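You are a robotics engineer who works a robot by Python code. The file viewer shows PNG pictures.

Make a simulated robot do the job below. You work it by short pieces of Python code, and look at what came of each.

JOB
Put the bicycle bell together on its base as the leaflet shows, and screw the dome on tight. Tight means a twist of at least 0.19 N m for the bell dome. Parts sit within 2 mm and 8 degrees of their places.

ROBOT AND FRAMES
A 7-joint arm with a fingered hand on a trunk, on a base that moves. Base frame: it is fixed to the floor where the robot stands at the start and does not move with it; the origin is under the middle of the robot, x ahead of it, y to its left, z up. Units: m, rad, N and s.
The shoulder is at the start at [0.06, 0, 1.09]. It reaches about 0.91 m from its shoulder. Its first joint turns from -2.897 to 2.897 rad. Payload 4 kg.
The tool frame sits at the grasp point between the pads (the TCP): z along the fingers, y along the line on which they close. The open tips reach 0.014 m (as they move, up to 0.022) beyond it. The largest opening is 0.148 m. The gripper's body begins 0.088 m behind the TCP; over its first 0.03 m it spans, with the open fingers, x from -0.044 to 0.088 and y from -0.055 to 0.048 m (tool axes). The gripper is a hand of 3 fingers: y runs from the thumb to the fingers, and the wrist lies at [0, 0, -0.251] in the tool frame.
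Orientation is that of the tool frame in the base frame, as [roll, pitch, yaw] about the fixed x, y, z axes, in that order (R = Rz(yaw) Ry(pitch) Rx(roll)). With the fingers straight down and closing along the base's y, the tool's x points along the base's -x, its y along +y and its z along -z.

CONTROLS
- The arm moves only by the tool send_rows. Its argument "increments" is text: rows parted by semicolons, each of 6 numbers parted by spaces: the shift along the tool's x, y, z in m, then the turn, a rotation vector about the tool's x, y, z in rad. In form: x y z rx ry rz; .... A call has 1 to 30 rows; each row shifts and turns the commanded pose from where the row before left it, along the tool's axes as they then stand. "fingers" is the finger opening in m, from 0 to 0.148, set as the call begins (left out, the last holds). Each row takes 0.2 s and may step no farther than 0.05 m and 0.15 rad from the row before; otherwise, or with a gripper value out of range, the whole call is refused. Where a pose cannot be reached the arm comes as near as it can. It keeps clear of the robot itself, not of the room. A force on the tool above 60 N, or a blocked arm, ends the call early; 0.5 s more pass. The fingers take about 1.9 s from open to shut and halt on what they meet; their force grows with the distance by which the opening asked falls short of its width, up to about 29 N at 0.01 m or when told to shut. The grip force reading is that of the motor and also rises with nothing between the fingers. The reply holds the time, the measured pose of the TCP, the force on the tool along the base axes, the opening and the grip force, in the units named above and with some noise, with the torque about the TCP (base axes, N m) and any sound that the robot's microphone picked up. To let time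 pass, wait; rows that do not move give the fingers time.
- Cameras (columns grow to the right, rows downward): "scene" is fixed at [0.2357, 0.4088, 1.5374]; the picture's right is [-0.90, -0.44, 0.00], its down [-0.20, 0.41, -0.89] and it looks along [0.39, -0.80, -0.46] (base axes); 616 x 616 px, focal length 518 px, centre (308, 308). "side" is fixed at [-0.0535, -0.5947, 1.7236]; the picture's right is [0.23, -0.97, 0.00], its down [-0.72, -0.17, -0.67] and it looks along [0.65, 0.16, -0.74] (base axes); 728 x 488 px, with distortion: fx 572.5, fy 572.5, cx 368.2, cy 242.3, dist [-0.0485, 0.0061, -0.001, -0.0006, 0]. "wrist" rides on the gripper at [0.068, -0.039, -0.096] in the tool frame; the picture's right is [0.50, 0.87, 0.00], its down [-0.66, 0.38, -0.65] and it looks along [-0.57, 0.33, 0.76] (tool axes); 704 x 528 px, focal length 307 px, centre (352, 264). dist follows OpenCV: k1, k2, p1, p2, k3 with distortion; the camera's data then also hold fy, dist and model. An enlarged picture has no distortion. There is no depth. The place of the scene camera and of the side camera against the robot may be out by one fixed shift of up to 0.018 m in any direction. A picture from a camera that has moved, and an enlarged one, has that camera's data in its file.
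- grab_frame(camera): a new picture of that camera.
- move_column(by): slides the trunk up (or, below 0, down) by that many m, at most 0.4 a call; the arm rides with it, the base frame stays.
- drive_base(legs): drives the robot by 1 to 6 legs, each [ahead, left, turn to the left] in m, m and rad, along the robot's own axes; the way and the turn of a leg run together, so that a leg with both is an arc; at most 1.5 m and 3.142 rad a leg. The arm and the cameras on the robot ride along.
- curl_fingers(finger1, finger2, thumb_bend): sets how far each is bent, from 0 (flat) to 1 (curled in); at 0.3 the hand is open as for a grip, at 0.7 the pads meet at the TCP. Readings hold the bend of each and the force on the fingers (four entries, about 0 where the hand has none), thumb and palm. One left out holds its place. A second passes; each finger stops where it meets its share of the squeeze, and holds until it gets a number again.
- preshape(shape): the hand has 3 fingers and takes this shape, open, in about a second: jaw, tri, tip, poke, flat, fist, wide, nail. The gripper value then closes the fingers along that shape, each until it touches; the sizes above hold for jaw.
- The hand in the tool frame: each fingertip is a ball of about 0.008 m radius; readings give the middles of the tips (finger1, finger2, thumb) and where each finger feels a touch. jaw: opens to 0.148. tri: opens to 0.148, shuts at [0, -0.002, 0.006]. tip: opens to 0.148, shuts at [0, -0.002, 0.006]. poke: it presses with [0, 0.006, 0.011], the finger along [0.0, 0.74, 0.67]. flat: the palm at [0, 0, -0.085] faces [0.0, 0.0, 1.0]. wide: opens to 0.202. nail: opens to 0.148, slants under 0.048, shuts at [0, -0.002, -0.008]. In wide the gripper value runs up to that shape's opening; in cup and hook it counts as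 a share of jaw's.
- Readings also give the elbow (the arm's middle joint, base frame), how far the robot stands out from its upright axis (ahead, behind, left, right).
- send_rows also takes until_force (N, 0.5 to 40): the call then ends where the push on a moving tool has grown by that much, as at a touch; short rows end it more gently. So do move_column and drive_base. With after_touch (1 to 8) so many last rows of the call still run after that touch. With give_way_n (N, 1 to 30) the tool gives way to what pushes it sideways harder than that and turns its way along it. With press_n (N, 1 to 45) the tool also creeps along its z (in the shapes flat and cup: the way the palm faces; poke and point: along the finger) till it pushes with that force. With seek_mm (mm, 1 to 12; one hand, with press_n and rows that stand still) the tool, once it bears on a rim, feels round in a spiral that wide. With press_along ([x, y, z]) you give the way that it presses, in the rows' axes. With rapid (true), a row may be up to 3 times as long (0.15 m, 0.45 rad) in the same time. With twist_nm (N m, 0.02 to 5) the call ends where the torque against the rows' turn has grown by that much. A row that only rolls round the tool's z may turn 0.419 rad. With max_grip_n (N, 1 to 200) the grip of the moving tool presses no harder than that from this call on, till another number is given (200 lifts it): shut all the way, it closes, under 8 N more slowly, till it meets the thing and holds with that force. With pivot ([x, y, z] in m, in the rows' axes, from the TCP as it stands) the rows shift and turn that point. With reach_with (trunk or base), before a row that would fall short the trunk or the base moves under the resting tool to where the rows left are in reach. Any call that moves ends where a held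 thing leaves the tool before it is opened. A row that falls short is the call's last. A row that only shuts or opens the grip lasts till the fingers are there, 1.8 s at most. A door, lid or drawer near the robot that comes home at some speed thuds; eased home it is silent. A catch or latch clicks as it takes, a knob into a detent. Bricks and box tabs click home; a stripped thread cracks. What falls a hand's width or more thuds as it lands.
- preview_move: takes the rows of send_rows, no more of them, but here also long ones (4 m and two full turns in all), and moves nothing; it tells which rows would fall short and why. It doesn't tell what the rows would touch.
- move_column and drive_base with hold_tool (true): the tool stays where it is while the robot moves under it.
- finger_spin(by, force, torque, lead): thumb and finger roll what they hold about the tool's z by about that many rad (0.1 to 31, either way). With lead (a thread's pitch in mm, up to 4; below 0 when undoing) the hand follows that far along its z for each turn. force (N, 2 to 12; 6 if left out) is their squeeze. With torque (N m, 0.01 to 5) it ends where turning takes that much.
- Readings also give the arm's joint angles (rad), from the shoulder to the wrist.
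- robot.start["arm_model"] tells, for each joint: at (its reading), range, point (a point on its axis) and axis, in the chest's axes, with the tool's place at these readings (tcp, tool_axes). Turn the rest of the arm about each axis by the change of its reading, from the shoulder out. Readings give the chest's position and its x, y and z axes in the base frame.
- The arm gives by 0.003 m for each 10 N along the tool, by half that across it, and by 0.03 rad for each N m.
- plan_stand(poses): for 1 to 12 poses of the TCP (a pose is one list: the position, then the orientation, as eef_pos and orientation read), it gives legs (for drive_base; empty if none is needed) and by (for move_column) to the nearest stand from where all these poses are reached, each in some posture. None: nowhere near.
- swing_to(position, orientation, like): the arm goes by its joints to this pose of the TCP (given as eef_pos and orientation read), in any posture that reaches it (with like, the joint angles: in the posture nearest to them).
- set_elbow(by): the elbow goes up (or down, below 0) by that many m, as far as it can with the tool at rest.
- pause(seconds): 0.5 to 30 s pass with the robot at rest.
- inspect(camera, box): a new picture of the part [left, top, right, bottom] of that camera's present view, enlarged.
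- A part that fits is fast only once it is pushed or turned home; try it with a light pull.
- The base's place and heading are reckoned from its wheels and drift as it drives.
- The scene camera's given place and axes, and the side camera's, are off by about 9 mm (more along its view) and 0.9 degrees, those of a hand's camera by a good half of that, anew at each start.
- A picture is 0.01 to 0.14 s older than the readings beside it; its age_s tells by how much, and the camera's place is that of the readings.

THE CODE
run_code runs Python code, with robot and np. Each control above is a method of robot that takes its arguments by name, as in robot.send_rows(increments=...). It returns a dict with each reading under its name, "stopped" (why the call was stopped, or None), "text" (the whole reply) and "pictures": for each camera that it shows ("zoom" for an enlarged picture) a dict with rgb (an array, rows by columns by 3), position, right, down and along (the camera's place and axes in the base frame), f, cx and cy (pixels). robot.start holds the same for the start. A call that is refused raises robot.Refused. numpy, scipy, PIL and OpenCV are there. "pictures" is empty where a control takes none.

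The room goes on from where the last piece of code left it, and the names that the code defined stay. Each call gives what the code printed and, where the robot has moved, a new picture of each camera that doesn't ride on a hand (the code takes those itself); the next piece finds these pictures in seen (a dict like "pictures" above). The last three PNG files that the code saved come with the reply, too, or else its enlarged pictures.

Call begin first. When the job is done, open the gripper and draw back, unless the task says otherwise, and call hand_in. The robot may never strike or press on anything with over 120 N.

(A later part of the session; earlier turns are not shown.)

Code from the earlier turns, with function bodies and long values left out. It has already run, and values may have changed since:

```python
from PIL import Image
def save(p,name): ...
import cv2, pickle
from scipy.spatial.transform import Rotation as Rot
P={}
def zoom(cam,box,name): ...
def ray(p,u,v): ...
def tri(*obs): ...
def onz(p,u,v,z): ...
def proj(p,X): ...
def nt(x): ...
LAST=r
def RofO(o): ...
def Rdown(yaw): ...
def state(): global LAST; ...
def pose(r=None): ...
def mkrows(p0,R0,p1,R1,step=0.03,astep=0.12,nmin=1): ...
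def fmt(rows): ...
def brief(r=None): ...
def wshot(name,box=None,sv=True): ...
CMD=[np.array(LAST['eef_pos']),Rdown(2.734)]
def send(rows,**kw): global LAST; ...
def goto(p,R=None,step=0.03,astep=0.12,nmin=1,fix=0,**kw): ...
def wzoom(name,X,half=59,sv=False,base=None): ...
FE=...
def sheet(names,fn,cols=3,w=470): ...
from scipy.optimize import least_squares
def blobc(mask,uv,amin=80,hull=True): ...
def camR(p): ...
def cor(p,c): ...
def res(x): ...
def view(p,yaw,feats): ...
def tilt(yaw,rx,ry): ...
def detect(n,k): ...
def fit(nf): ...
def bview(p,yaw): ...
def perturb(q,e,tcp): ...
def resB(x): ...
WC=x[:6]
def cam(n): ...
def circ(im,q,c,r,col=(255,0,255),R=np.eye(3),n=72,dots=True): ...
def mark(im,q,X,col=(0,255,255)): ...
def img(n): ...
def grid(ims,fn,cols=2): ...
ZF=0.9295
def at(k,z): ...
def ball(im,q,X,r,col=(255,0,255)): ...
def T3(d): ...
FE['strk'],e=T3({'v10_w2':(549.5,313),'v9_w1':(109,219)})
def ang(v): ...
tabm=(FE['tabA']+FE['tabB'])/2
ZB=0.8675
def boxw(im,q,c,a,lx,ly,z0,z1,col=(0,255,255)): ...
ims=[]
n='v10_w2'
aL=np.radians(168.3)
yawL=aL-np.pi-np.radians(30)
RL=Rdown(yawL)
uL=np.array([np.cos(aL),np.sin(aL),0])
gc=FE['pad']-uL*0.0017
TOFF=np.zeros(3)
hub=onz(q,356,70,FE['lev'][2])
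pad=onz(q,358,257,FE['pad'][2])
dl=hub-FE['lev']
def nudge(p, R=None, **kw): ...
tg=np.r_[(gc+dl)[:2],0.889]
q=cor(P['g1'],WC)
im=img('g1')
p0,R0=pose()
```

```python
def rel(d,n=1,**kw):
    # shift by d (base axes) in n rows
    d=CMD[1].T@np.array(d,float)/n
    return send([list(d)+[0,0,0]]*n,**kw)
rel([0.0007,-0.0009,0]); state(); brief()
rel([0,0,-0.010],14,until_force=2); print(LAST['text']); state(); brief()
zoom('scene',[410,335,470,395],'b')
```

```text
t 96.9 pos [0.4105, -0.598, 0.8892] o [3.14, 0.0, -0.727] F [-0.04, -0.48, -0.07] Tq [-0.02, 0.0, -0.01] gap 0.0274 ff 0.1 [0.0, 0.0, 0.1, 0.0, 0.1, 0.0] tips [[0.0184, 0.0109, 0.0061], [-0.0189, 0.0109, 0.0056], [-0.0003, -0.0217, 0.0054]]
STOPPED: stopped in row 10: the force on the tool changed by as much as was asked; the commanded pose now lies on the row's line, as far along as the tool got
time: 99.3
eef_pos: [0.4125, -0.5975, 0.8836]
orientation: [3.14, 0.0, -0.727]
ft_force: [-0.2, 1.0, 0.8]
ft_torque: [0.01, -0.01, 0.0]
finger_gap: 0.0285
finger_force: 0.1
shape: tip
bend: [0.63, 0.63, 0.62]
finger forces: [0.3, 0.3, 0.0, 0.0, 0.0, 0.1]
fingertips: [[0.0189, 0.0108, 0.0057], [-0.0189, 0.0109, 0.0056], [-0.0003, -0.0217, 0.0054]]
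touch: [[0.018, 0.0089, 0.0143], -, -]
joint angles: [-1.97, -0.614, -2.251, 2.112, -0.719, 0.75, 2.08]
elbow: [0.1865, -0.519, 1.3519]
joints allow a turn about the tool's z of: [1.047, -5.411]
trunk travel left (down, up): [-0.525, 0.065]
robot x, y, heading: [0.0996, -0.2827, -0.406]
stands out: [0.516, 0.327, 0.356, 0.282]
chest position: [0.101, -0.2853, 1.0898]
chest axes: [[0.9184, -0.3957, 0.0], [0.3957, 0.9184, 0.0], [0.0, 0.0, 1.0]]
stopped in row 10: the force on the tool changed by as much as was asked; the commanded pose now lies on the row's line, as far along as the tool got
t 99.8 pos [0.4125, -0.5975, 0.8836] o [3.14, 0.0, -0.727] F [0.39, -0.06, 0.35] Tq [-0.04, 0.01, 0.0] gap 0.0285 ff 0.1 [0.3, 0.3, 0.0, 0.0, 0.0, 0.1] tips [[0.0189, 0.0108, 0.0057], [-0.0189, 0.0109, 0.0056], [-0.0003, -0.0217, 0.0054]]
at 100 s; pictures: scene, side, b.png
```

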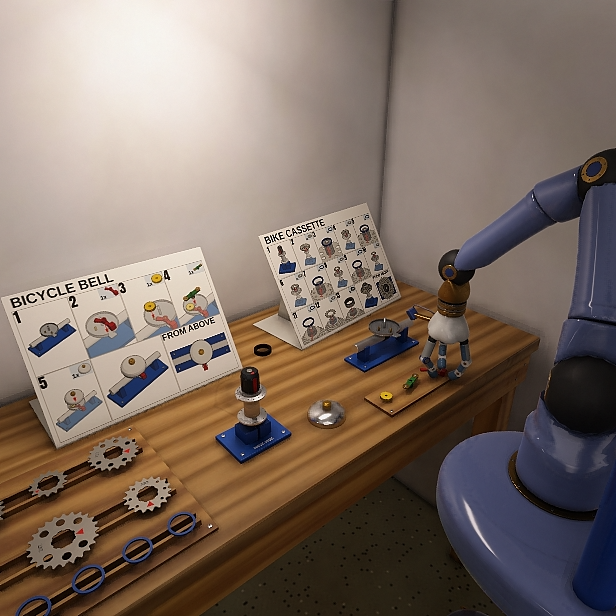

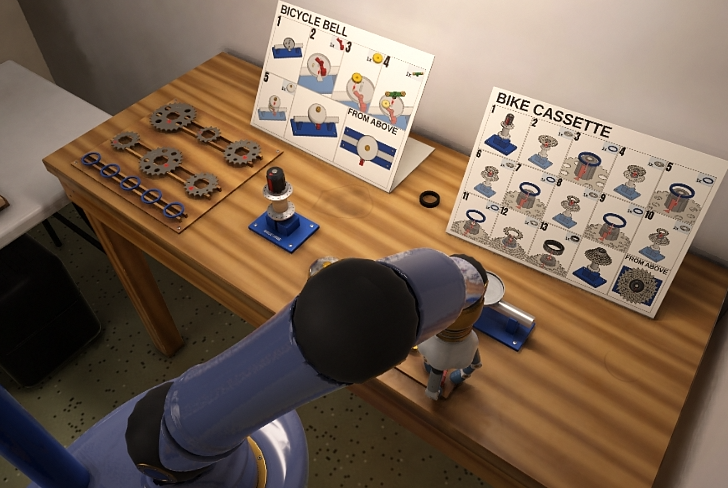

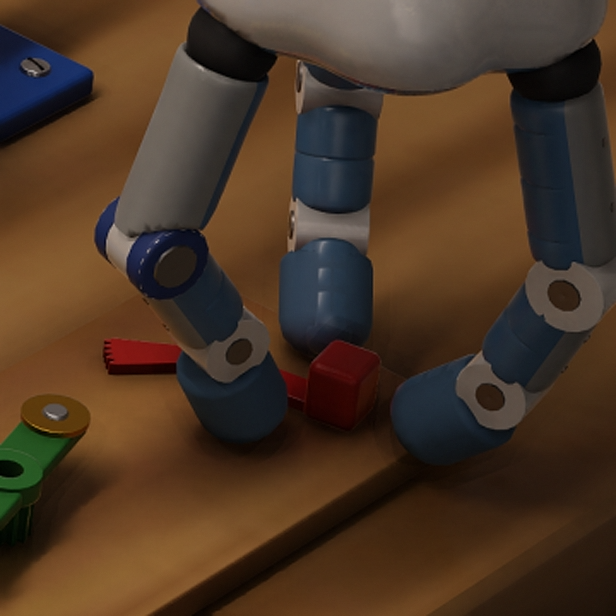

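```python
rel([0,0,0.0008]); state(); brief()
wshot('g2',[262,130,442,310],False)
q=cor(P['g2'],WC); im=img('g2'); p0,R0=pose()
circ(im,q,FE['lev'],0.0058,n=24); boxw(im,q,FE['pad'],aL,0.012,0.013,ZB,FE['pad'][2])
mark(im,q,np.r_[p0[:2]+uL[:2]*0.00175,FE['pad'][2]],(0,255,0))
Image.fromarray(im).save('a.png')
```

```text
t 100.8 pos [0.4116, -0.598, 0.8845] o [3.14, 0.0, -0.727] F [0.04, 0.14, 0.38] Tq [-0.02, 0.0, -0.02] gap 0.0285 ff 0.1 [0.1, 0.1, 0.0, 0.0, 0.0, 0.0] tips [[0.0189, 0.0108, 0.0057], [-0.0189, 0.0109, 0.0056], [-0.0003, -0.0217, 0.0054]]
at 101 s; pictures: scene, side, a.png
```

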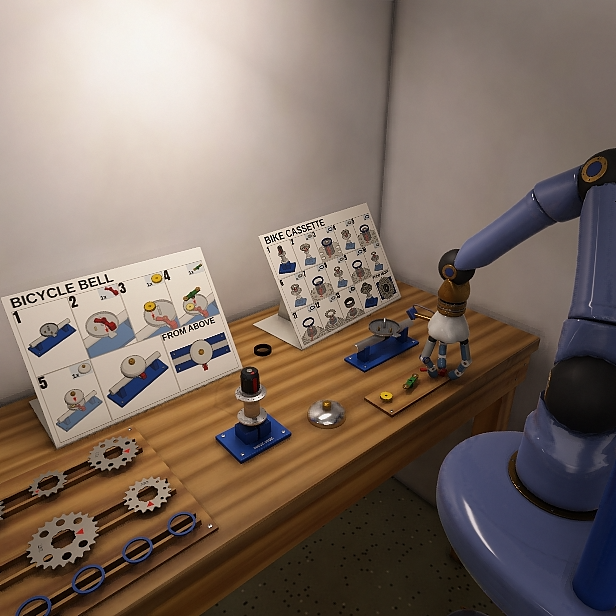

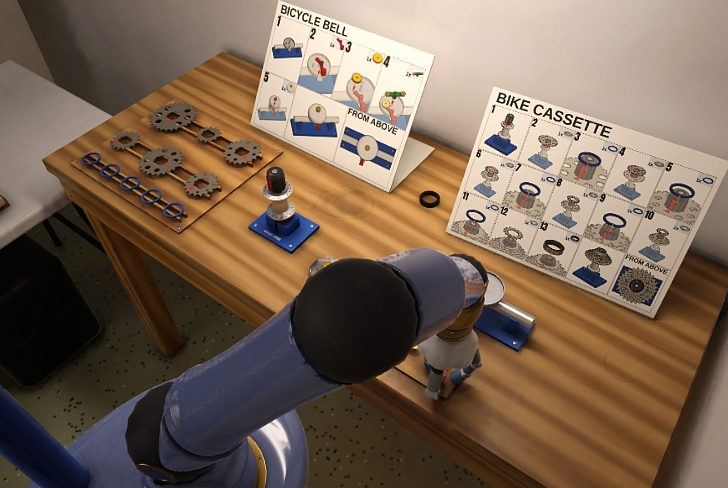

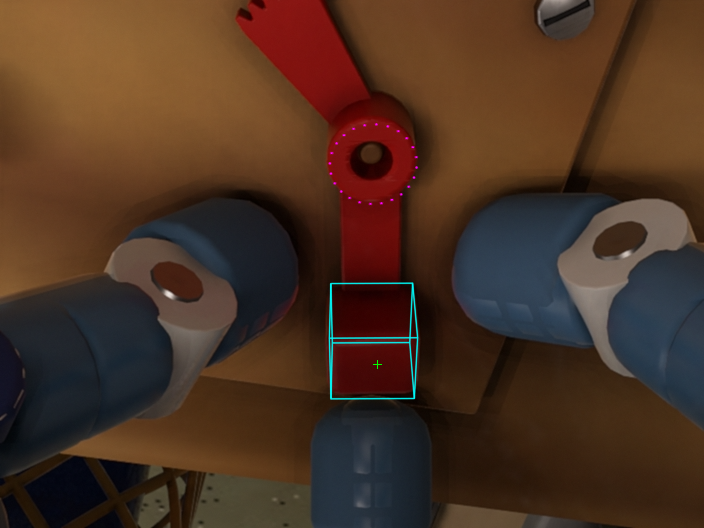

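```python
send('0 0 0 0 0 0',fingers=0.0,max_grip_n=7); state(); state(); print(LAST['text'])
wshot('g3',[262,130,442,310]); zoom('scene',[410,335,470,395],'b')
```

```text
time: 103.1
eef_pos: [0.4116, -0.5981, 0.8845]
orientation: [3.14, 0.0, -0.727]
ft_force: [-0.1, 0.0, -0.8]
mean force: [0.09, 0.08, -0.21]
ft_torque: [-0.01, 0.02, 0.03]
finger_gap: 0.0144
finger_force: 6.9
shape: tip
bend: [0.67, 0.67, 0.65]
finger forces: [6.1, 6.3, 0.0, 0.1, 5.7, 0.1]
fingertips: [[0.0118, 0.0056, 0.0057], [-0.0114, 0.0062, 0.0044], [-0.0004, -0.0156, 0.0044]]
touch: [[0.0066, 0.0031, 0.0062], [-0.0069, 0.0037, 0.0053], [-0.0008, -0.0093, 0.0047]]
joint angles: [-1.969, -0.613, -2.25, 2.112, -0.717, 0.752, 2.079]
elbow: [0.1835, -0.5222, 1.3515]
trunk travel left (down, up): [-0.525, 0.065]
robot x, y, heading: [0.0996, -0.2827, -0.406]
stands out: [0.516, 0.327, 0.356, 0.282]
chest position: [0.101, -0.2854, 1.0898]
chest axes: [[0.9184, -0.3957, 0.0], [0.3957, 0.9184, 0.0], [0.0, 0.0, 1.0]]
at 103 s; pictures: scene, side, g3.png, b.png
```

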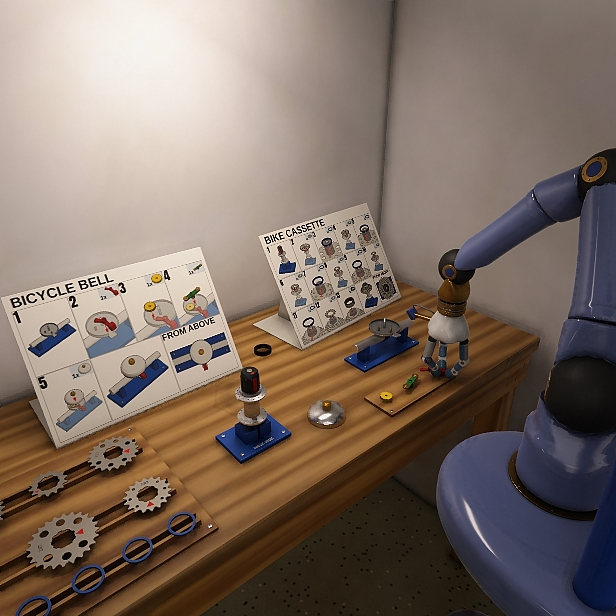

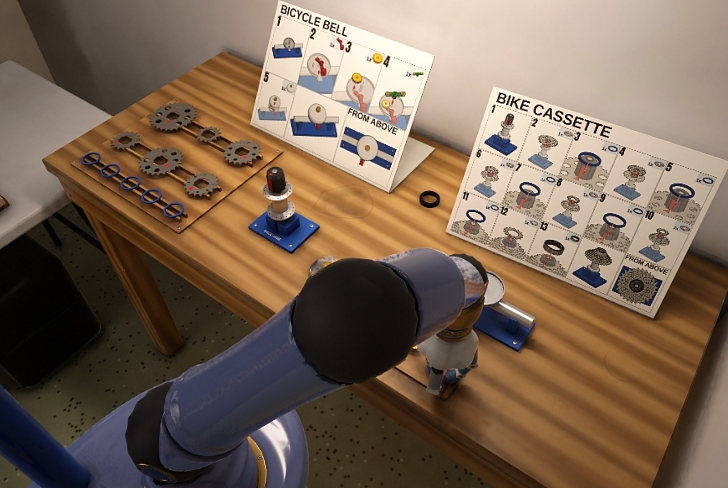

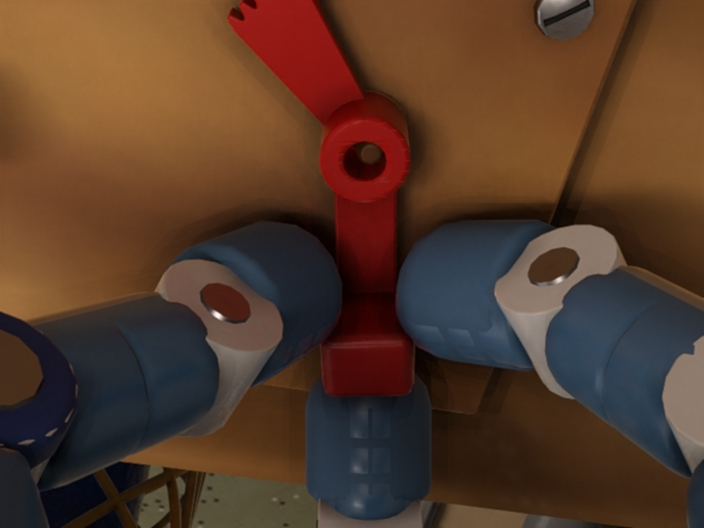

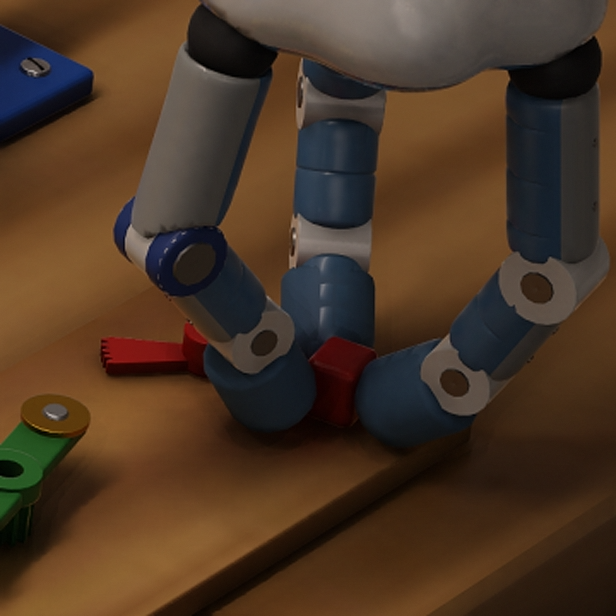

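```python
rel([0,0,0.004],4); brief()
rel([0,0,0.008],4); state(); brief()
rel([0,0,0.02],4); state(); brief()
wshot('g4',[262,110,442,290]); zoom('scene',[405,325,465,385],'b')
```

```text
t 104.2 pos [0.413, -0.5983, 0.8877] o [3.14, 0.0, -0.727] F [-1.1, 0.2, -0.3] Tq [-0.01, 0.0, 0.01] gap 0.0144 ff 7.3 [5.9, 6.4, 0.0, 0.0, 5.8, 0.0] tips [[0.0107, 0.0061, 0.005], [-0.0114, 0.0062, 0.0044], [-0.0004, -0.0156, 0.0044]]
t 105.8 pos [0.4133, -0.5977, 0.8953] o [3.14, 0.0, -0.727] F [-0.53, -0.08, -0.21] Tq [0.0, -0.02, 0.0] gap 0.0138 ff 7.5 [6.0, 5.6, 0.0, 0.0, 6.0, 0.1] tips [[0.0126, 0.0067, 0.0057], [-0.0123, 0.0059, 0.0055], [-0.0004, -0.0156, 0.0044]]
t 107.5 pos [0.4118, -0.5986, 0.9163] o [3.14, 0.0, -0.727] F [-0.5, -0.14, 0.1] Tq [0.0, 0.0, -0.03] gap 0.014 ff 6.9 [5.6, 6.2, 0.0, 0.0, 5.9, 0.1] tips [[0.0126, 0.0067, 0.0057], [-0.0123, 0.0059, 0.0055], [-0.0004, -0.0156, 0.0044]]
at 108 s; pictures: scene, side, g4.png, b.png
```

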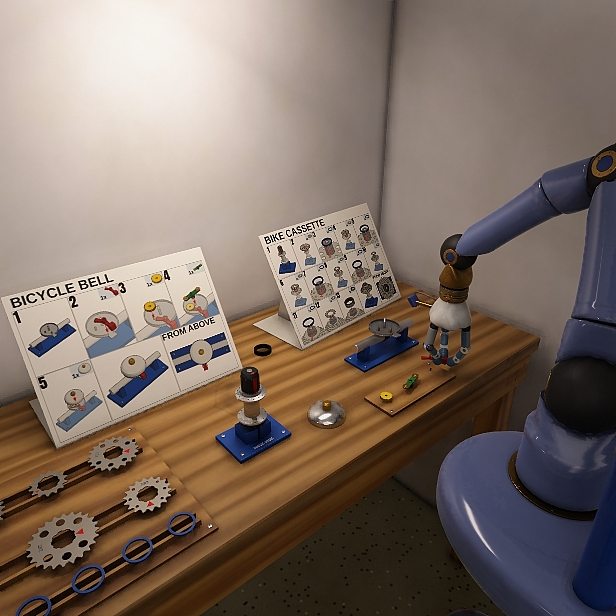

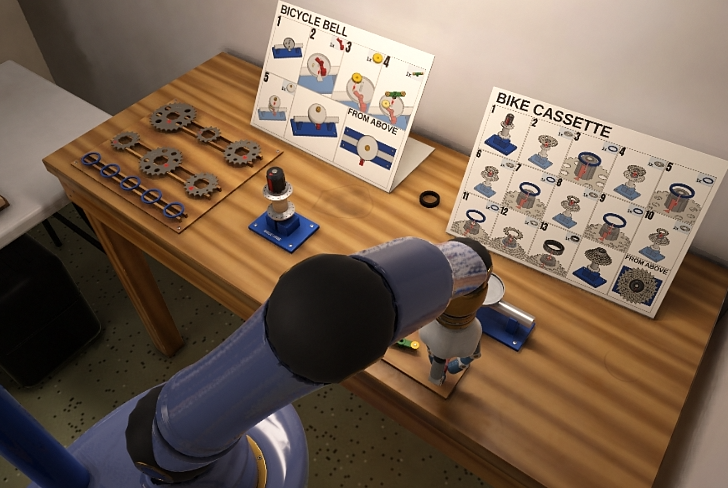

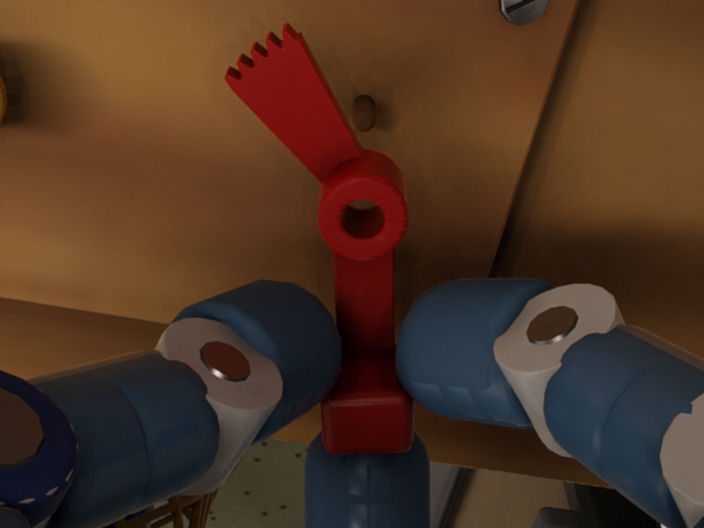

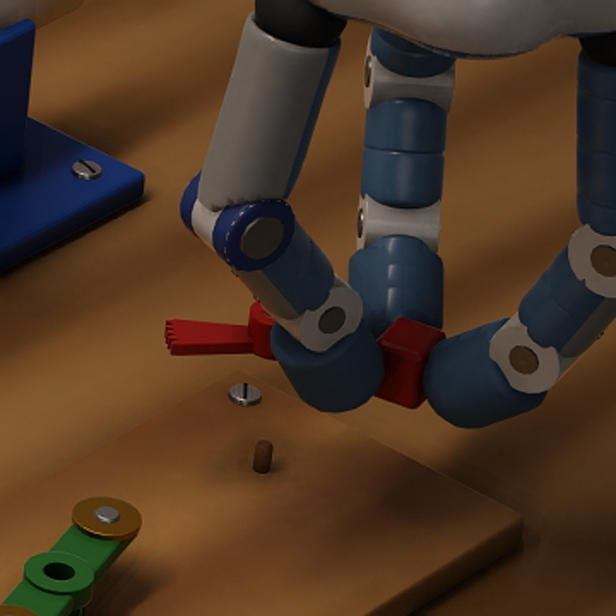

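```python
from scipy.spatial import ConvexHull
def projN(q,X):
    d=np.asarray(X)-q['position']; z=d@q['along']
    return np.c_[q['cx']+q['f']*(d@q['right'])/z,q['cy']+q['f']*(d@q['down'])/z]
def sdhull(pts,V):
    h=ConvexHull(V); return (pts@h.equations[:,:2].T+h.equations[:,2]).max(1)
def cyl(r,z0,z1,c=(0,0),n=32):
    a=np.linspace(0,2*np.pi,n,endpoint=False); xy=np.c_[c[0]+r*np.cos(a),c[1]+r*np.sin(a)]
    return np.vstack([np.c_[xy,np.full(n,z0)],np.c_[xy,np.full(n,z1)]])
def prism(xy,z0,z1):
    xy=np.array(xy,float); return np.vstack([np.c_[xy,np.full(len(xy),z0)],np.c_[xy,np.full(len(xy),z1)]])
def rbox(c,h,r):
    s=np.array([[i,j,k] for i in(-1,1) for j in(-1,1) for k in(-1,1)]); d=np.array([[1,0,0],[0,1,0],[0,0,1],[.707,.707,0],[.707,0,.707],[0,.707,.707],[.577,.577,.577]])
    return np.vstack([np.array(c)+si*(np.array(h)-r)+si*d*r for si in s])
# lever model in mm: origin at the hub's bottom centre, +x toward the block
def levmodel(m):
    r,h,aw,at_,pc,px,py,ph,sa,sl,sw0,sw1=m
    c,s_=np.cos(sa),np.sin(sa); Rz=np.array([[c,-s_],[s_,c]])
    return [x/1000 for x in [np.vstack([cyl(r,0.5,h-0.5),cyl(r-0.5,0,h)]),prism([[0,-aw],[pc,-aw],[pc,aw],[0,aw]],0,at_),rbox([pc,0,ph/2],[px,py,ph/2],1.0),prism(np.array([[0,-sw0],[sl,-sw1],[sl+0.6,0],[sl,sw1],[0,sw0]])@Rz.T,0,at_)]]
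def redmask(im):
    f=cv2.GaussianBlur(im,(3,3),0).astype(float); return (f[...,0]>2.25*f[...,1]+2)&(f[...,2]>0.62*f[...,1])&(f[...,0]>30)
def contour(im,mask,stride=3,occl=None):
    m=cv2.morphologyEx(mask.astype(np.uint8),cv2.MORPH_CLOSE,np.ones((7,7),np.uint8)); m=cv2.morphologyEx(m,cv2.MORPH_OPEN,np.ones((3,3),np.uint8))
    cs,_=cv2.findContours(m,cv2.RETR_EXTERNAL,cv2.CHAIN_APPROX_NONE); c=max(cs,key=cv2.contourArea)[::stride,0]
    ok=(c[:,0]>2)&(c[:,1]>2)&(c[:,0]<im.shape[1]-3)&(c[:,1]<im.shape[0]-3)
    if occl is not None: ok&=~occl[c[:,1],c[:,0]]
    return c[ok]+0.5
def bluemask(im,d=13):
    f=cv2.GaussianBlur(im,(5,5),0).astype(int); return cv2.dilate((f[...,2]>f[...,0]+4).astype(np.uint8),np.ones((d,d),np.uint8))>0
def silres(q,parts,t,R,pts):
    return np.min([sdhull(pts,projN(q,t+V@R.T)) for V in parts],0)
fl=['v1_lev','v2_lev','v3_lev','v4_lev','v10_lev']
CT={n:contour(img(n),redmask(img(n))) for n in fl}
m0=np.array([5.8,8,4,3,31,6,6.5,13.5,np.radians(23-168.3),22.5,2.5,5])
def r1(x):
    parts=levmodel(x[:12]); R=Rot.from_euler('z',x[15]).as_matrix()
    out=[silres(cam(n),parts,x[12:15]/1000,R,CT[n]) for n in fl]
    return np.concatenate(out+[[(x[14]+x[1]-FE['lev'][2]*1000)*30]])
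s1=least_squares(r1,np.r_[m0,FE['lev'][:2]*1000,868,aL],loss='soft_l1',f_scale=1.5,x_scale=np.r_[np.ones(8),.05,np.ones(6),.05],diff_step=1e-6)
print(s1.x,np.degrees(s1.x[[8,15]]),np.median(abs(s1.fun))); LM=s1.x[:12]
def drawparts(im,q,parts,t,R,col=(0,255,255)):
    for V in parts:
        uv=projN(q,t+V@R.T)-0.5; h=ConvexHull(uv); cv2.polylines(im,[np.round(uv[h.vertices]*16).astype(np.int32)],True,col,1,cv2.LINE_AA,4)
def fitpose(n,parts,t0,R0,pts,extra=None,prior=(0.003,0.2),q=None):
    q=q or cor(P[n],WC)
    def f(x):
        t=t0+x[:3]; R=Rot.from_rotvec(x[3:]).as_matrix()@R0
        e=[] if extra is None else np.concatenate([w*(proj(q,t+R@np.array(X))-np.array(uv)) for X,uv,w in extra])
        return np.r_[silres(q,parts,t,R,pts),e,x[:3]/prior[0],x[3:]/prior[1]]
    s=least_squares(f,np.zeros(6),loss='soft_l1',f_scale=1.5,x_scale=[.001]*3+[.03]*3)
    t=t0+s.x[:3]; R=Rot.from_rotvec(s.x[3:]).as_matrix()@R0
    im=img(n); drawparts(im,q,parts,t,R)
    for u in pts: im[int(u[1]),int(u[0])]=(0,255,0)
    return t,R,im,np.median(abs(s.fun))
LP=levmodel(LM); ims=[]
for n,hubuv in [('g2',(371.5,160.5)),('g4',(363.5,219))]:
    im=img(n); pts=contour(im,redmask(im),2,bluemask(im))
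    t0=s1.x[12:15]/1000+[0,0,P[n]['tcp'][2]-0.8845]
    t,R,im,e=fitpose(n,LP,t0,Rot.from_euler('z',s1.x[15]).as_matrix(),pts,[([0,0,LM[1]/1000],hubuv,3)]); ims.append(im)
    print(n,t,Rot.from_matrix(R).as_euler('xyz',degrees=True),e)
grid(ims,'a.png')
```

```text
[   5.6835    6.7461    4.3208   -0.2712   30.9851    4.5449    6.2743   12.9224   -2.5644   22.6222    2.5667    5.4559  439.5248 -602.6317  870.7118
    2.9482] [-146.931   168.9175] 1.8134450591104851
g2 [ 0.4386 -0.6024  0.8675] [ -0.3159  -4.8331 168.8787] 1.6419008796480057
g4 [ 0.4407 -0.6017  0.9021] [  4.5289   9.2283 169.4247] 1.1616540759393104
at 108 s; pictures: a.png
```

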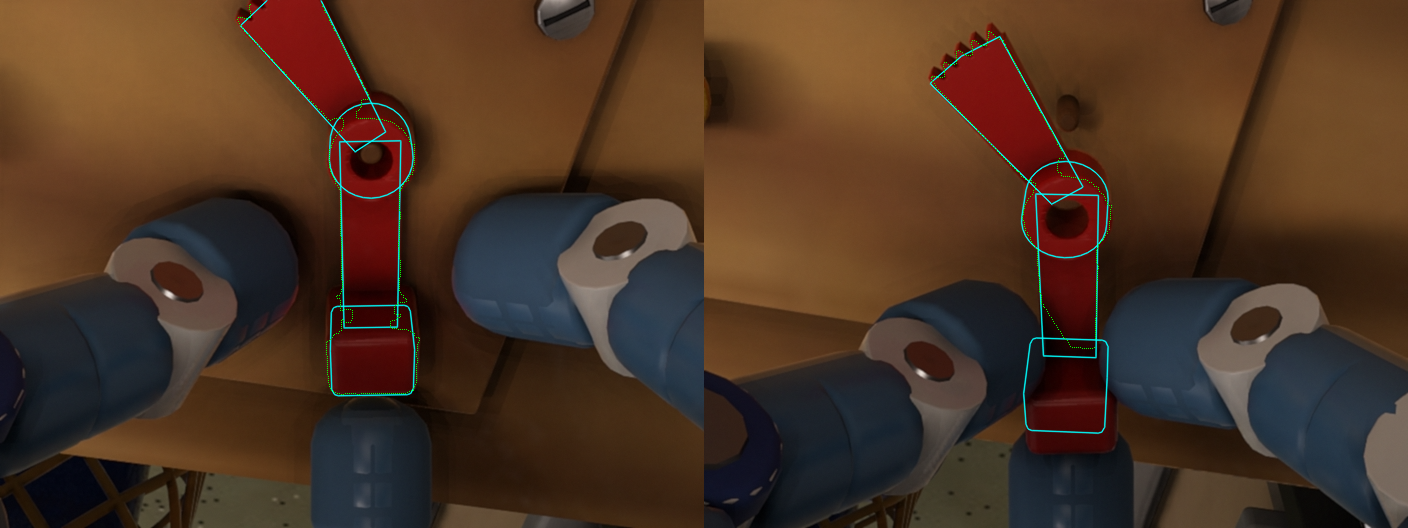

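```python
def bright(im,g=0.6): return np.clip((im/255.)**g*255,0,255).astype(np.uint8)
def rewarp(src,dst,size=(704,528)):
    # same camera, other crop: resample picture src into the crop of dst
    a,b=P[src],dst; k=b['f']/a['f']
    M=np.array([[k,0,b['cx']-0.5-k*(a['cx']-0.5)],[0,k,b['cy']-0.5-k*(a['cy']-0.5)]])
    return cv2.warpAffine(img(src),M,size,flags=cv2.INTER_CUBIC)
k=1.9; D=dict(f=P['g4']['f']*k,cx=(P['g4']['cx']-200)*k,cy=(P['g4']['cy']-10)*k)
grid([bright(rewarp(n,D,(520,900))) for n in ['g2','g3','g4']],'a.png',3)
zoom('scene',[418,345,454,375],'b')
```

```text
at 108 s; pictures: a.png, b.png
```

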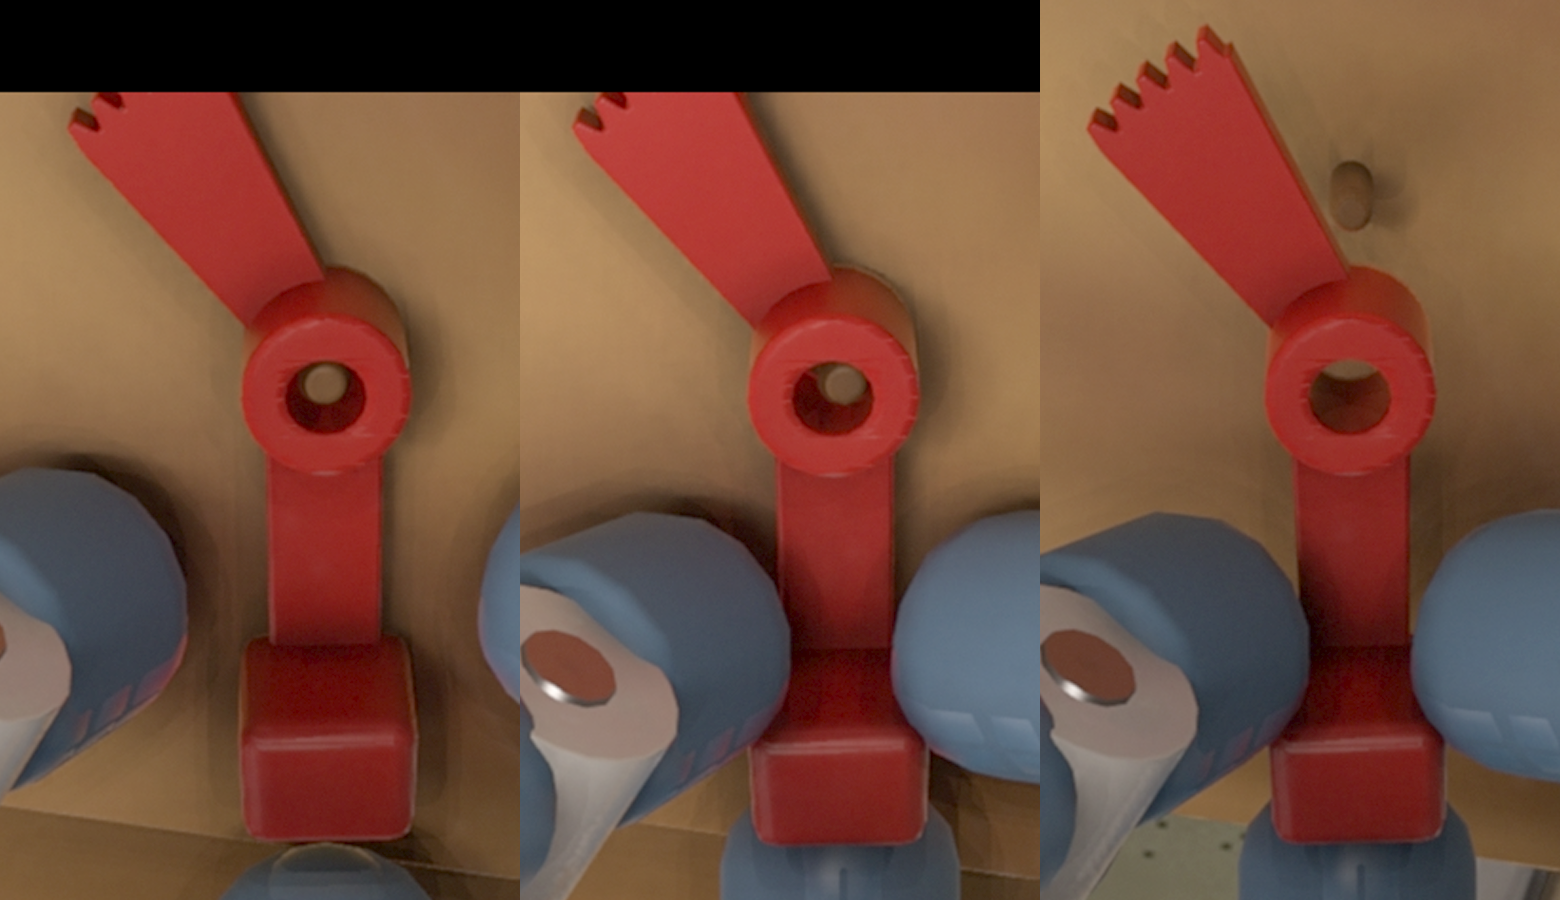

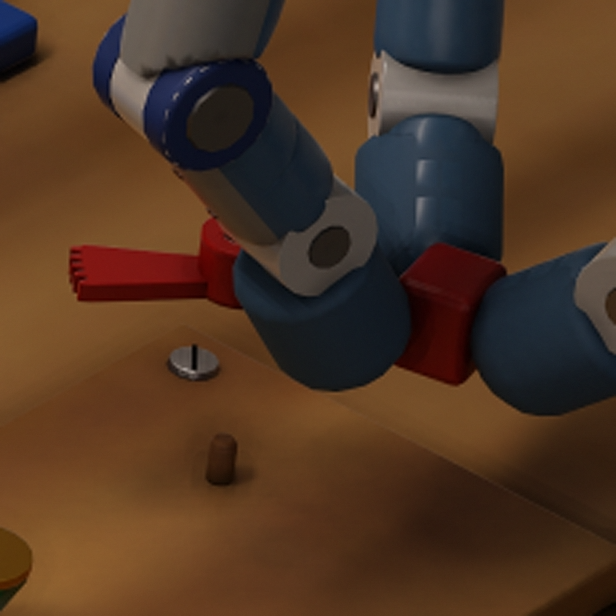

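```python
def tool_pt(n,uv,zt):
    # point in the tool frame seen at uv in wrist picture n, on the plane z_tool=zt
    q=cor(P[n],WC); R=RofO(P[n]['ori']); o,d=ray(q,*uv); o=R.T@(o-P[n]['tcp']); d=R.T@d
    return o+d*(zt-o[2])/d[2]
hubT=tool_pt('g4',(200+310/1.9,10+397/1.9),0.0084); padT=tool_pt('g4',(200+319/1.9,10+790/1.9),0.003)
hub2=tool_pt('g2',(371.5,160.5),0.0084); pad2=tool_pt('g2',(200+330/1.9,10+788/1.9-58.7),0.003)
print(hubT,padT,hub2,pad2,ang(padT-hubT),ang(pad2-hub2),np.linalg.norm((padT-hubT)[:2]))
dirT=np.radians(ang(padT-hubT))      # lever direction in the tool frame
yawP=np.radians(157.2)+dirT-2*np.pi; print(yawP)
RP=Rdown(yawP)
def tcp_for(X,ptT,R): return np.array(X)-R@ptT
hubB=hubT+[0,0,0.0082]
goto([0.412,-0.598,0.99],step=0.02)
tg=tcp_for(FE['pinL']+[0,0,0.012],hubB,RP); print(tg)
goto(np.r_[tg[:2],0.99],RP,step=0.02); goto(tg,RP,step=0.006); state(); brief()
def over(n,held):
    q=cor(P[n],WC); im=bright(img(n),0.75)
    for k in ['post','pinL','pinG','tabA','tabB']: mark(im,q,FE[k])
    circ(im,q,at('pinL',ZF),0.0022,n=12);circ(im,q,at('pinG',ZF),0.0022,n=12);circ(im,q,at('post',ZF),0.0028,n=12)
    R=RofO(P[n]['ori'])
    for X,r in held: circ(im,q,P[n]['tcp']+R@X,r,(0,255,0),R,n=16)
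    return im
wshot('p0',[262,60,442,240],False); Image.fromarray(over('p0',[(hubT,0.0026)])).save('a.png')
zoom('scene',[360,295,420,355],'b')
```

```text
[ 0.0232 -0.0167  0.0084] [-0.0036 -0.0004  0.003 ] [ 0.0244 -0.0154  0.0084] [-0.0022  0.0006  0.003 ] 148.6366346556194 149.0446079736343 0.03137305321690992
-0.9453290592200343
[ 0.5223 -0.6186  0.9687]
t 112.2 pos [0.523, -0.62, 0.967] o [-3.137, 0.002, -0.941] F [-0.04, -0.2, -0.15] Tq [0.02, 0.02, -0.01] gap 0.0139 ff 7.6 [5.3, 5.9, 0.0, 0.0, 6.7, 0.1] tips [[0.0123, 0.0056, 0.0053], [-0.0123, 0.0059, 0.0055], [-0.0004, -0.0156, 0.0044]]
at 112 s; pictures: scene, side, a.png, b.png
```

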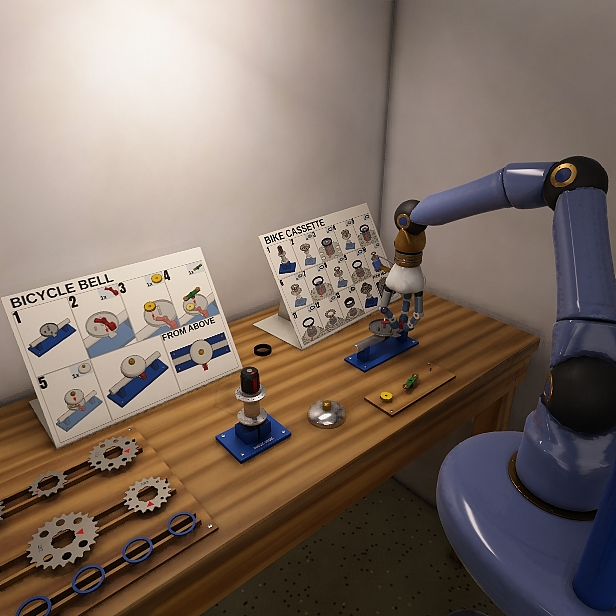

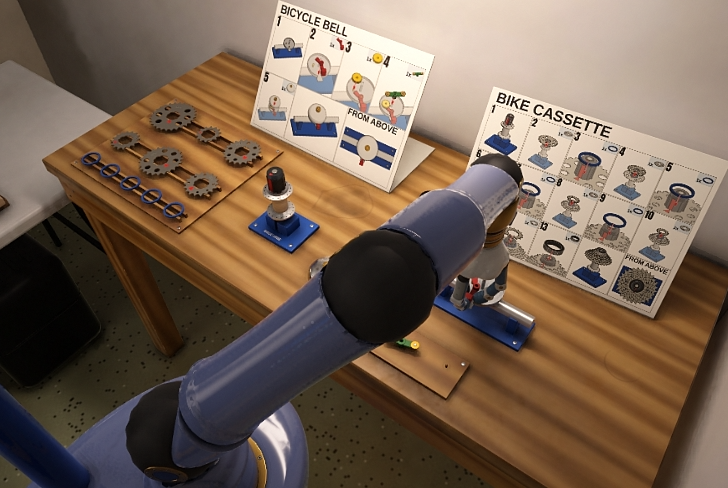

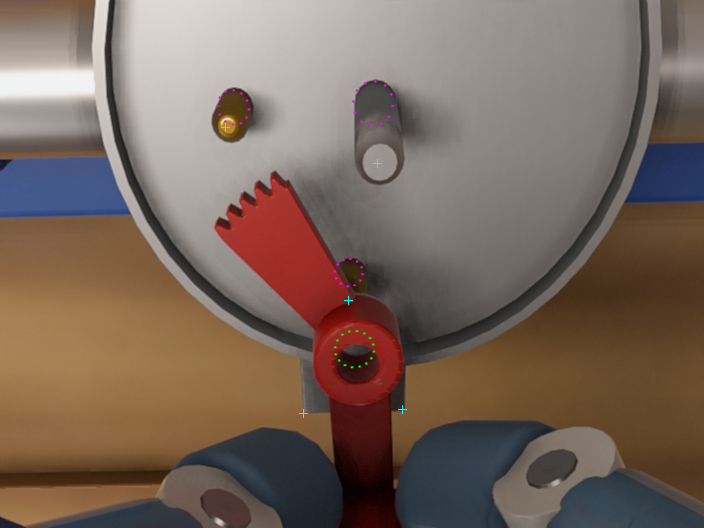

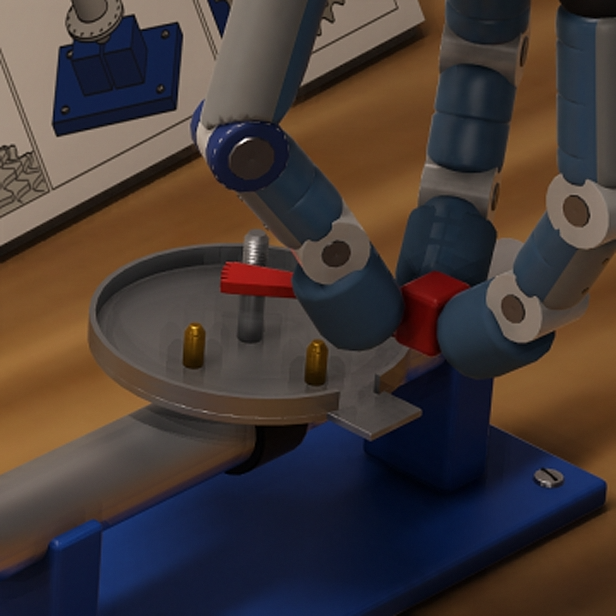

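```python
for n in ['v0','v5','v9','v17','v20','t0','g0','g1','g2','g3','g4','p0']:
    p=P[n]; R=RofO(p['ori']); print(n,R.T@(p['position']-p['tcp']),R.T@p['along'],R.T@p['right'],p['f'],p['cx'],p['cy'])
state(); brief()
```

```text
v0 [ 0.0689 -0.0393 -0.095 ] [-0.5661  0.3251  0.7574] [0.5008 0.8656 0.0026] 306.8 352.0 264.0
v5 [ 0.0661 -0.0403 -0.0973] [-0.5656  0.3259  0.7575] [0.5005 0.8658 0.0013] 306.8 352.0 264.0
v9 [ 0.0681 -0.0387 -0.097 ] [-0.567   0.3257  0.7567] [0.4995 0.8663 0.0014] 306.8 352.0 264.0
v17 [ 0.0699 -0.0387 -0.0964] [-0.566   0.3276  0.7566] [ 0.5007  0.8656 -0.0003] 306.8 352.0 264.0
v20 [ 0.067  -0.0401 -0.097 ] [-0.5643  0.33    0.7568] [ 0.502   0.8648 -0.0027] 306.8 352.0 264.0
t0 [ 0.067  -0.0401 -0.097 ] [-0.5643  0.33    0.7568] [ 0.502   0.8648 -0.0027] 1079.9 352.0 330.9
g0 [ 0.0676 -0.0394 -0.0966] [-0.5652  0.3286  0.7567] [ 0.4996  0.8663 -0.0031] 852.6 352.0 372.4
g1 [ 0.0679 -0.0389 -0.097 ] [-0.566   0.3261  0.7571] [0.4996 0.8663 0.0003] 899.9 352.0 393.1
g2 [ 0.0675 -0.0392 -0.0956] [-0.5673  0.3249  0.7567] [0.4989 0.8666 0.0021] 899.9 352.0 393.1
g3 [ 0.0675 -0.0392 -0.0956] [-0.5673  0.3249  0.7567] [0.4989 0.8666 0.002 ] 899.9 352.0 393.1
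g4 [ 0.0669 -0.0396 -0.0959] [-0.5666  0.3254  0.757 ] [0.4989 0.8666 0.0008] 899.9 352.0 451.7
p0 [ 0.066  -0.0381 -0.0972] [-0.5668  0.3272  0.7561] [ 0.4978  0.8673 -0.0021] 899.9 352.0 598.4
t 112.7 pos [0.523, -0.62, 0.9671] o [-3.137, 0.002, -0.941] F [-0.25, 0.34, -0.15] Tq [0.02, -0.03, 0.01] gap 0.0139 ff 7.2 [5.4, 5.9, 0.0, 0.0, 6.8, 0.0] tips [[0.0123, 0.0056, 0.0053], [-0.0123, 0.0059, 0.0055], [-0.0004, -0.0156, 0.0044]]
at 113 s; pictures: scene, side
```

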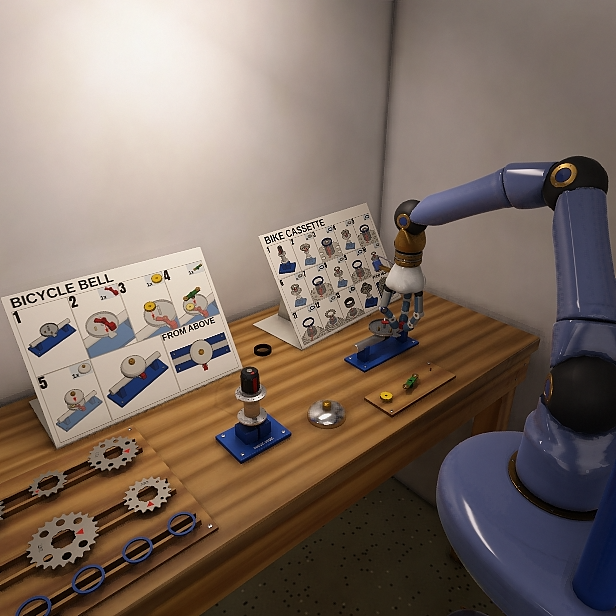

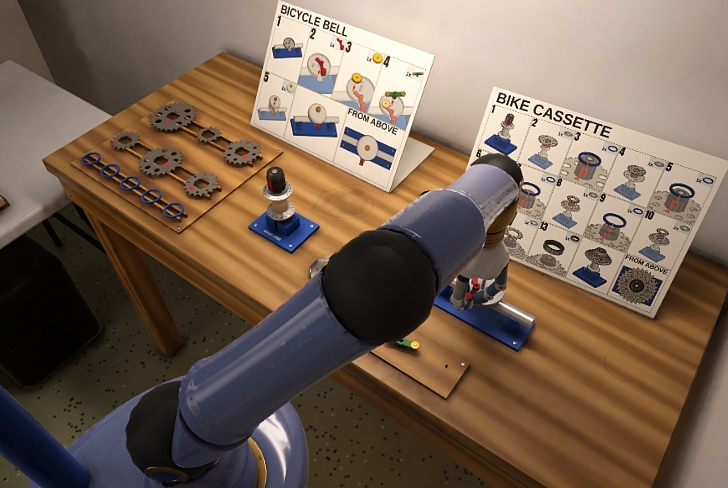

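```python
ns=[n for n in P if 'tcp' in P[n] and '_' not in n]
TC=dict(position=np.mean([RofO(P[n]['ori']).T@(P[n]['position']-P[n]['tcp']) for n in ns],0),**{a:np.mean([RofO(P[n]['ori']).T@P[n][a] for n in ns],0) for a in('right','down','along')})
print(TC)
def toolcam(n): return cor(dict(TC,f=P[n]['f'],cx=P[n]['cx'],cy=P[n]['cy']),WC)
def worldcam(n,p,R):
    q=toolcam(n); q['position']=p+R@q['position']
    for a in('right','down','along'): q[a]=R@q[a]
    return q
def tool_pt(n,uv,zt):
    o,d=ray(toolcam(n),*uv); return o+d*(zt-o[2])/d[2]
def locate(n,obs,p0=None,R0=None,sp=0.001,sr=0.003):
    p0=P[n]['tcp'] if p0 is None else p0; R0=RofO(P[n]['ori']) if R0 is None else R0
    def f(x):
        q=worldcam(n,p0+x[:3],Rot.from_rotvec(x[3:]).as_matrix()@R0)
        return np.r_[np.concatenate([(proj(q,FE[k] if isinstance(k,str) else np.array(k))-np.array(uv))/0.8 for k,uv in obs.items()]),x[:3]/sp,x[3:]/sr]
    s=least_squares(f,np.zeros(6),x_scale=0.001)
    print(' locate',n,'dp',(s.x[:3]*1000).round(2),'dr',(s.x[3:]*1000).round(1),'res',(s.fun[:-6]*0.8).round(1))
    return p0+s.x[:3],Rot.from_rotvec(s.x[3:]).as_matrix()@R0
fx={'sc':[('sc_parts','gear',(161.5,372.5)),('sc_parts','strk',(312.5,281)),('sc_parts','w1',(283.5,312.5)),('sc_parts','w2',(341.5,246.5)),('sc_parts','lev',(436.5,200)),('sc_parts','scr1',(196,467)),('sc_parts','scr2',(424,174)),('sc_base','post',(326,165)),('sc_base','pinG',(283,231)),('sc_base','pinL',(370,243)),('sc_base','tabA',(442,290)),('sc_base','tabB',(407,306))],
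'sd':[('sd_parts','gear',(169.5,118.5)),('sd_parts','strk',(333,219)),('sd_parts','w1',(268.5,197.5)),('sd_parts','w2',(399.5,240)),('sd_parts','lev',(552.5,333)),('sd_parts','scr1',(66.5,169)),('sd_parts','scr2',(633,334)),('sd_base','post',(385,137)),('sd_base','pinG',(329,143)),('sd_base','pinL',(335,207)),('sd_base','tabA',(318,281)),('sd_base','tabB',(275,258))]}
FC={}
for c,ob in fx.items():
    f=lambda x: np.r_[np.concatenate([(proj(cor(P[n],x),FE[k])-np.array(uv))/(0.5 if 'base' in n else 1) for n,k,uv in ob]),x[:3]/0.015,x[3:]/0.02]
    s=least_squares(f,np.zeros(6),x_scale=0.001); FC[c]=s.x; print(c,s.x,s.fun[:-6].round(1))
pt,Rt=locate('g2',{'lev':(371.5,160.5),'pad':(200+330/1.9,10+788/1.9-58.7),'scr2':(565,13)}); print('TCP at grasp',pt,'hub in tool',Rt.T@(FE['lev']-pt))
pt,Rt=locate('p0',{'post':(379.5,162),'pinG':(228,125),'tabA':(404,411),'tabB':(304,412)}); print(pt,CMD[0])
hubT=tool_pt('p0',(357.5,363),0.0080); print('hubT',hubT,'hub world',pt+Rt@hubT,'pin',FE['pinL'])
```

```text
{'position': array([ 0.0681, -0.0394, -0.0966]), 'right': array([ 0.5003,  0.8658, -0.0004]), 'down': array([-0.6553,  0.3784, -0.6537]), 'along': array([-0.5658,  0.3273,  0.7568])}
sc [-0.0088 -0.0068 -0.0159 -0.0017 -0.0092  0.0001] [ 0.4 -0.2 -0.1  0.5 -0.1 -0.3 -0.   0.   0.5 -0.2  0.  -0.7  0.9 -0.7  1.3 -0.6 -0.1  0.  -1.6 -2.1 -0.1  0.7 -0.3  2.7]
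sd [-0.0107  0.0195 -0.0053  0.009   0.0023  0.0014] [ 0.4 -0.6  1.   0.4  0.2 -1.2  0.5 -0.8  1.2  2.6  0.2 -1.5  1.5  1.4 -0.  -0.3 -0.4  0.6 -0.5 -2.3 -0.2  2.1 -1.4 -0.3]
 locate g2 dp [-0.82  0.58 -0.48] dr [-0.7 -0.8 -2.7] res [ 0.8  0.8 -1.1 -0.7  0.1 -0.2]
TCP at grasp [ 0.4108 -0.5974  0.884 ] hub in tool [ 0.0249 -0.015   0.0079]
 locate p0 dp [-2.59  1.22  0.28] dr [ 1.1 -1.3  0.8] res [ 0.3  0.3 -0.2  0.1 -0.5 -1.1  0.4  0.9]
[ 0.5204 -0.6188  0.9673] [ 0.5223 -0.6186  0.9687]
hubT [ 0.0243 -0.017   0.008 ] hub world [ 0.5485 -0.6284  0.9593] pin [ 0.5495 -0.6277  0.9401]
at 113 s; pictures: none, as the robot has not moved
```

```python
rel([0.001,0.0007,-0.009],4); state(); brief()
wshot('p1',[272,95,432,255],False)
def over(n,p,R,held=()):
    q=worldcam(n,p,R); im=bright(img(n),0.75)
    for k in ['post','pinL','pinG','tabA','tabB']: mark(im,q,FE[k],(0,0,255))
    circ(im,q,at('pinL',ZF),0.0022,n=12);circ(im,q,at('pinG',ZF),0.0022,n=12);circ(im,q,at('post',ZF),0.0028,n=12)
    for X,r in held: circ(im,q,p+R@X,r,(0,255,0),R,n=16)
    return im
pe=pt+[0.001,0.0007,-0.009]
Image.fromarray(cv2.resize(over('p1',pe,Rt,[(hubT,0.0026)]),None,fx=2,fy=2,interpolation=cv2.INTER_CUBIC)).save('a.png')
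zoom('scene',[368,303,418,353],'b')
```

```text
t 114.5 pos [0.5227, -0.619, 0.9593] o [-3.137, 0.002, -0.941] F [0.14, -0.18, -0.04] Tq [0.01, -0.02, 0.0] gap 0.014 ff 6.9 [5.7, 6.2, 0.1, 0.0, 6.8, 0.0] tips [[0.0123, 0.0056, 0.0053], [-0.0123, 0.0059, 0.0055], [-0.0004, -0.0156, 0.0044]]
at 114 s; pictures: scene, side, a.png, b.png
```

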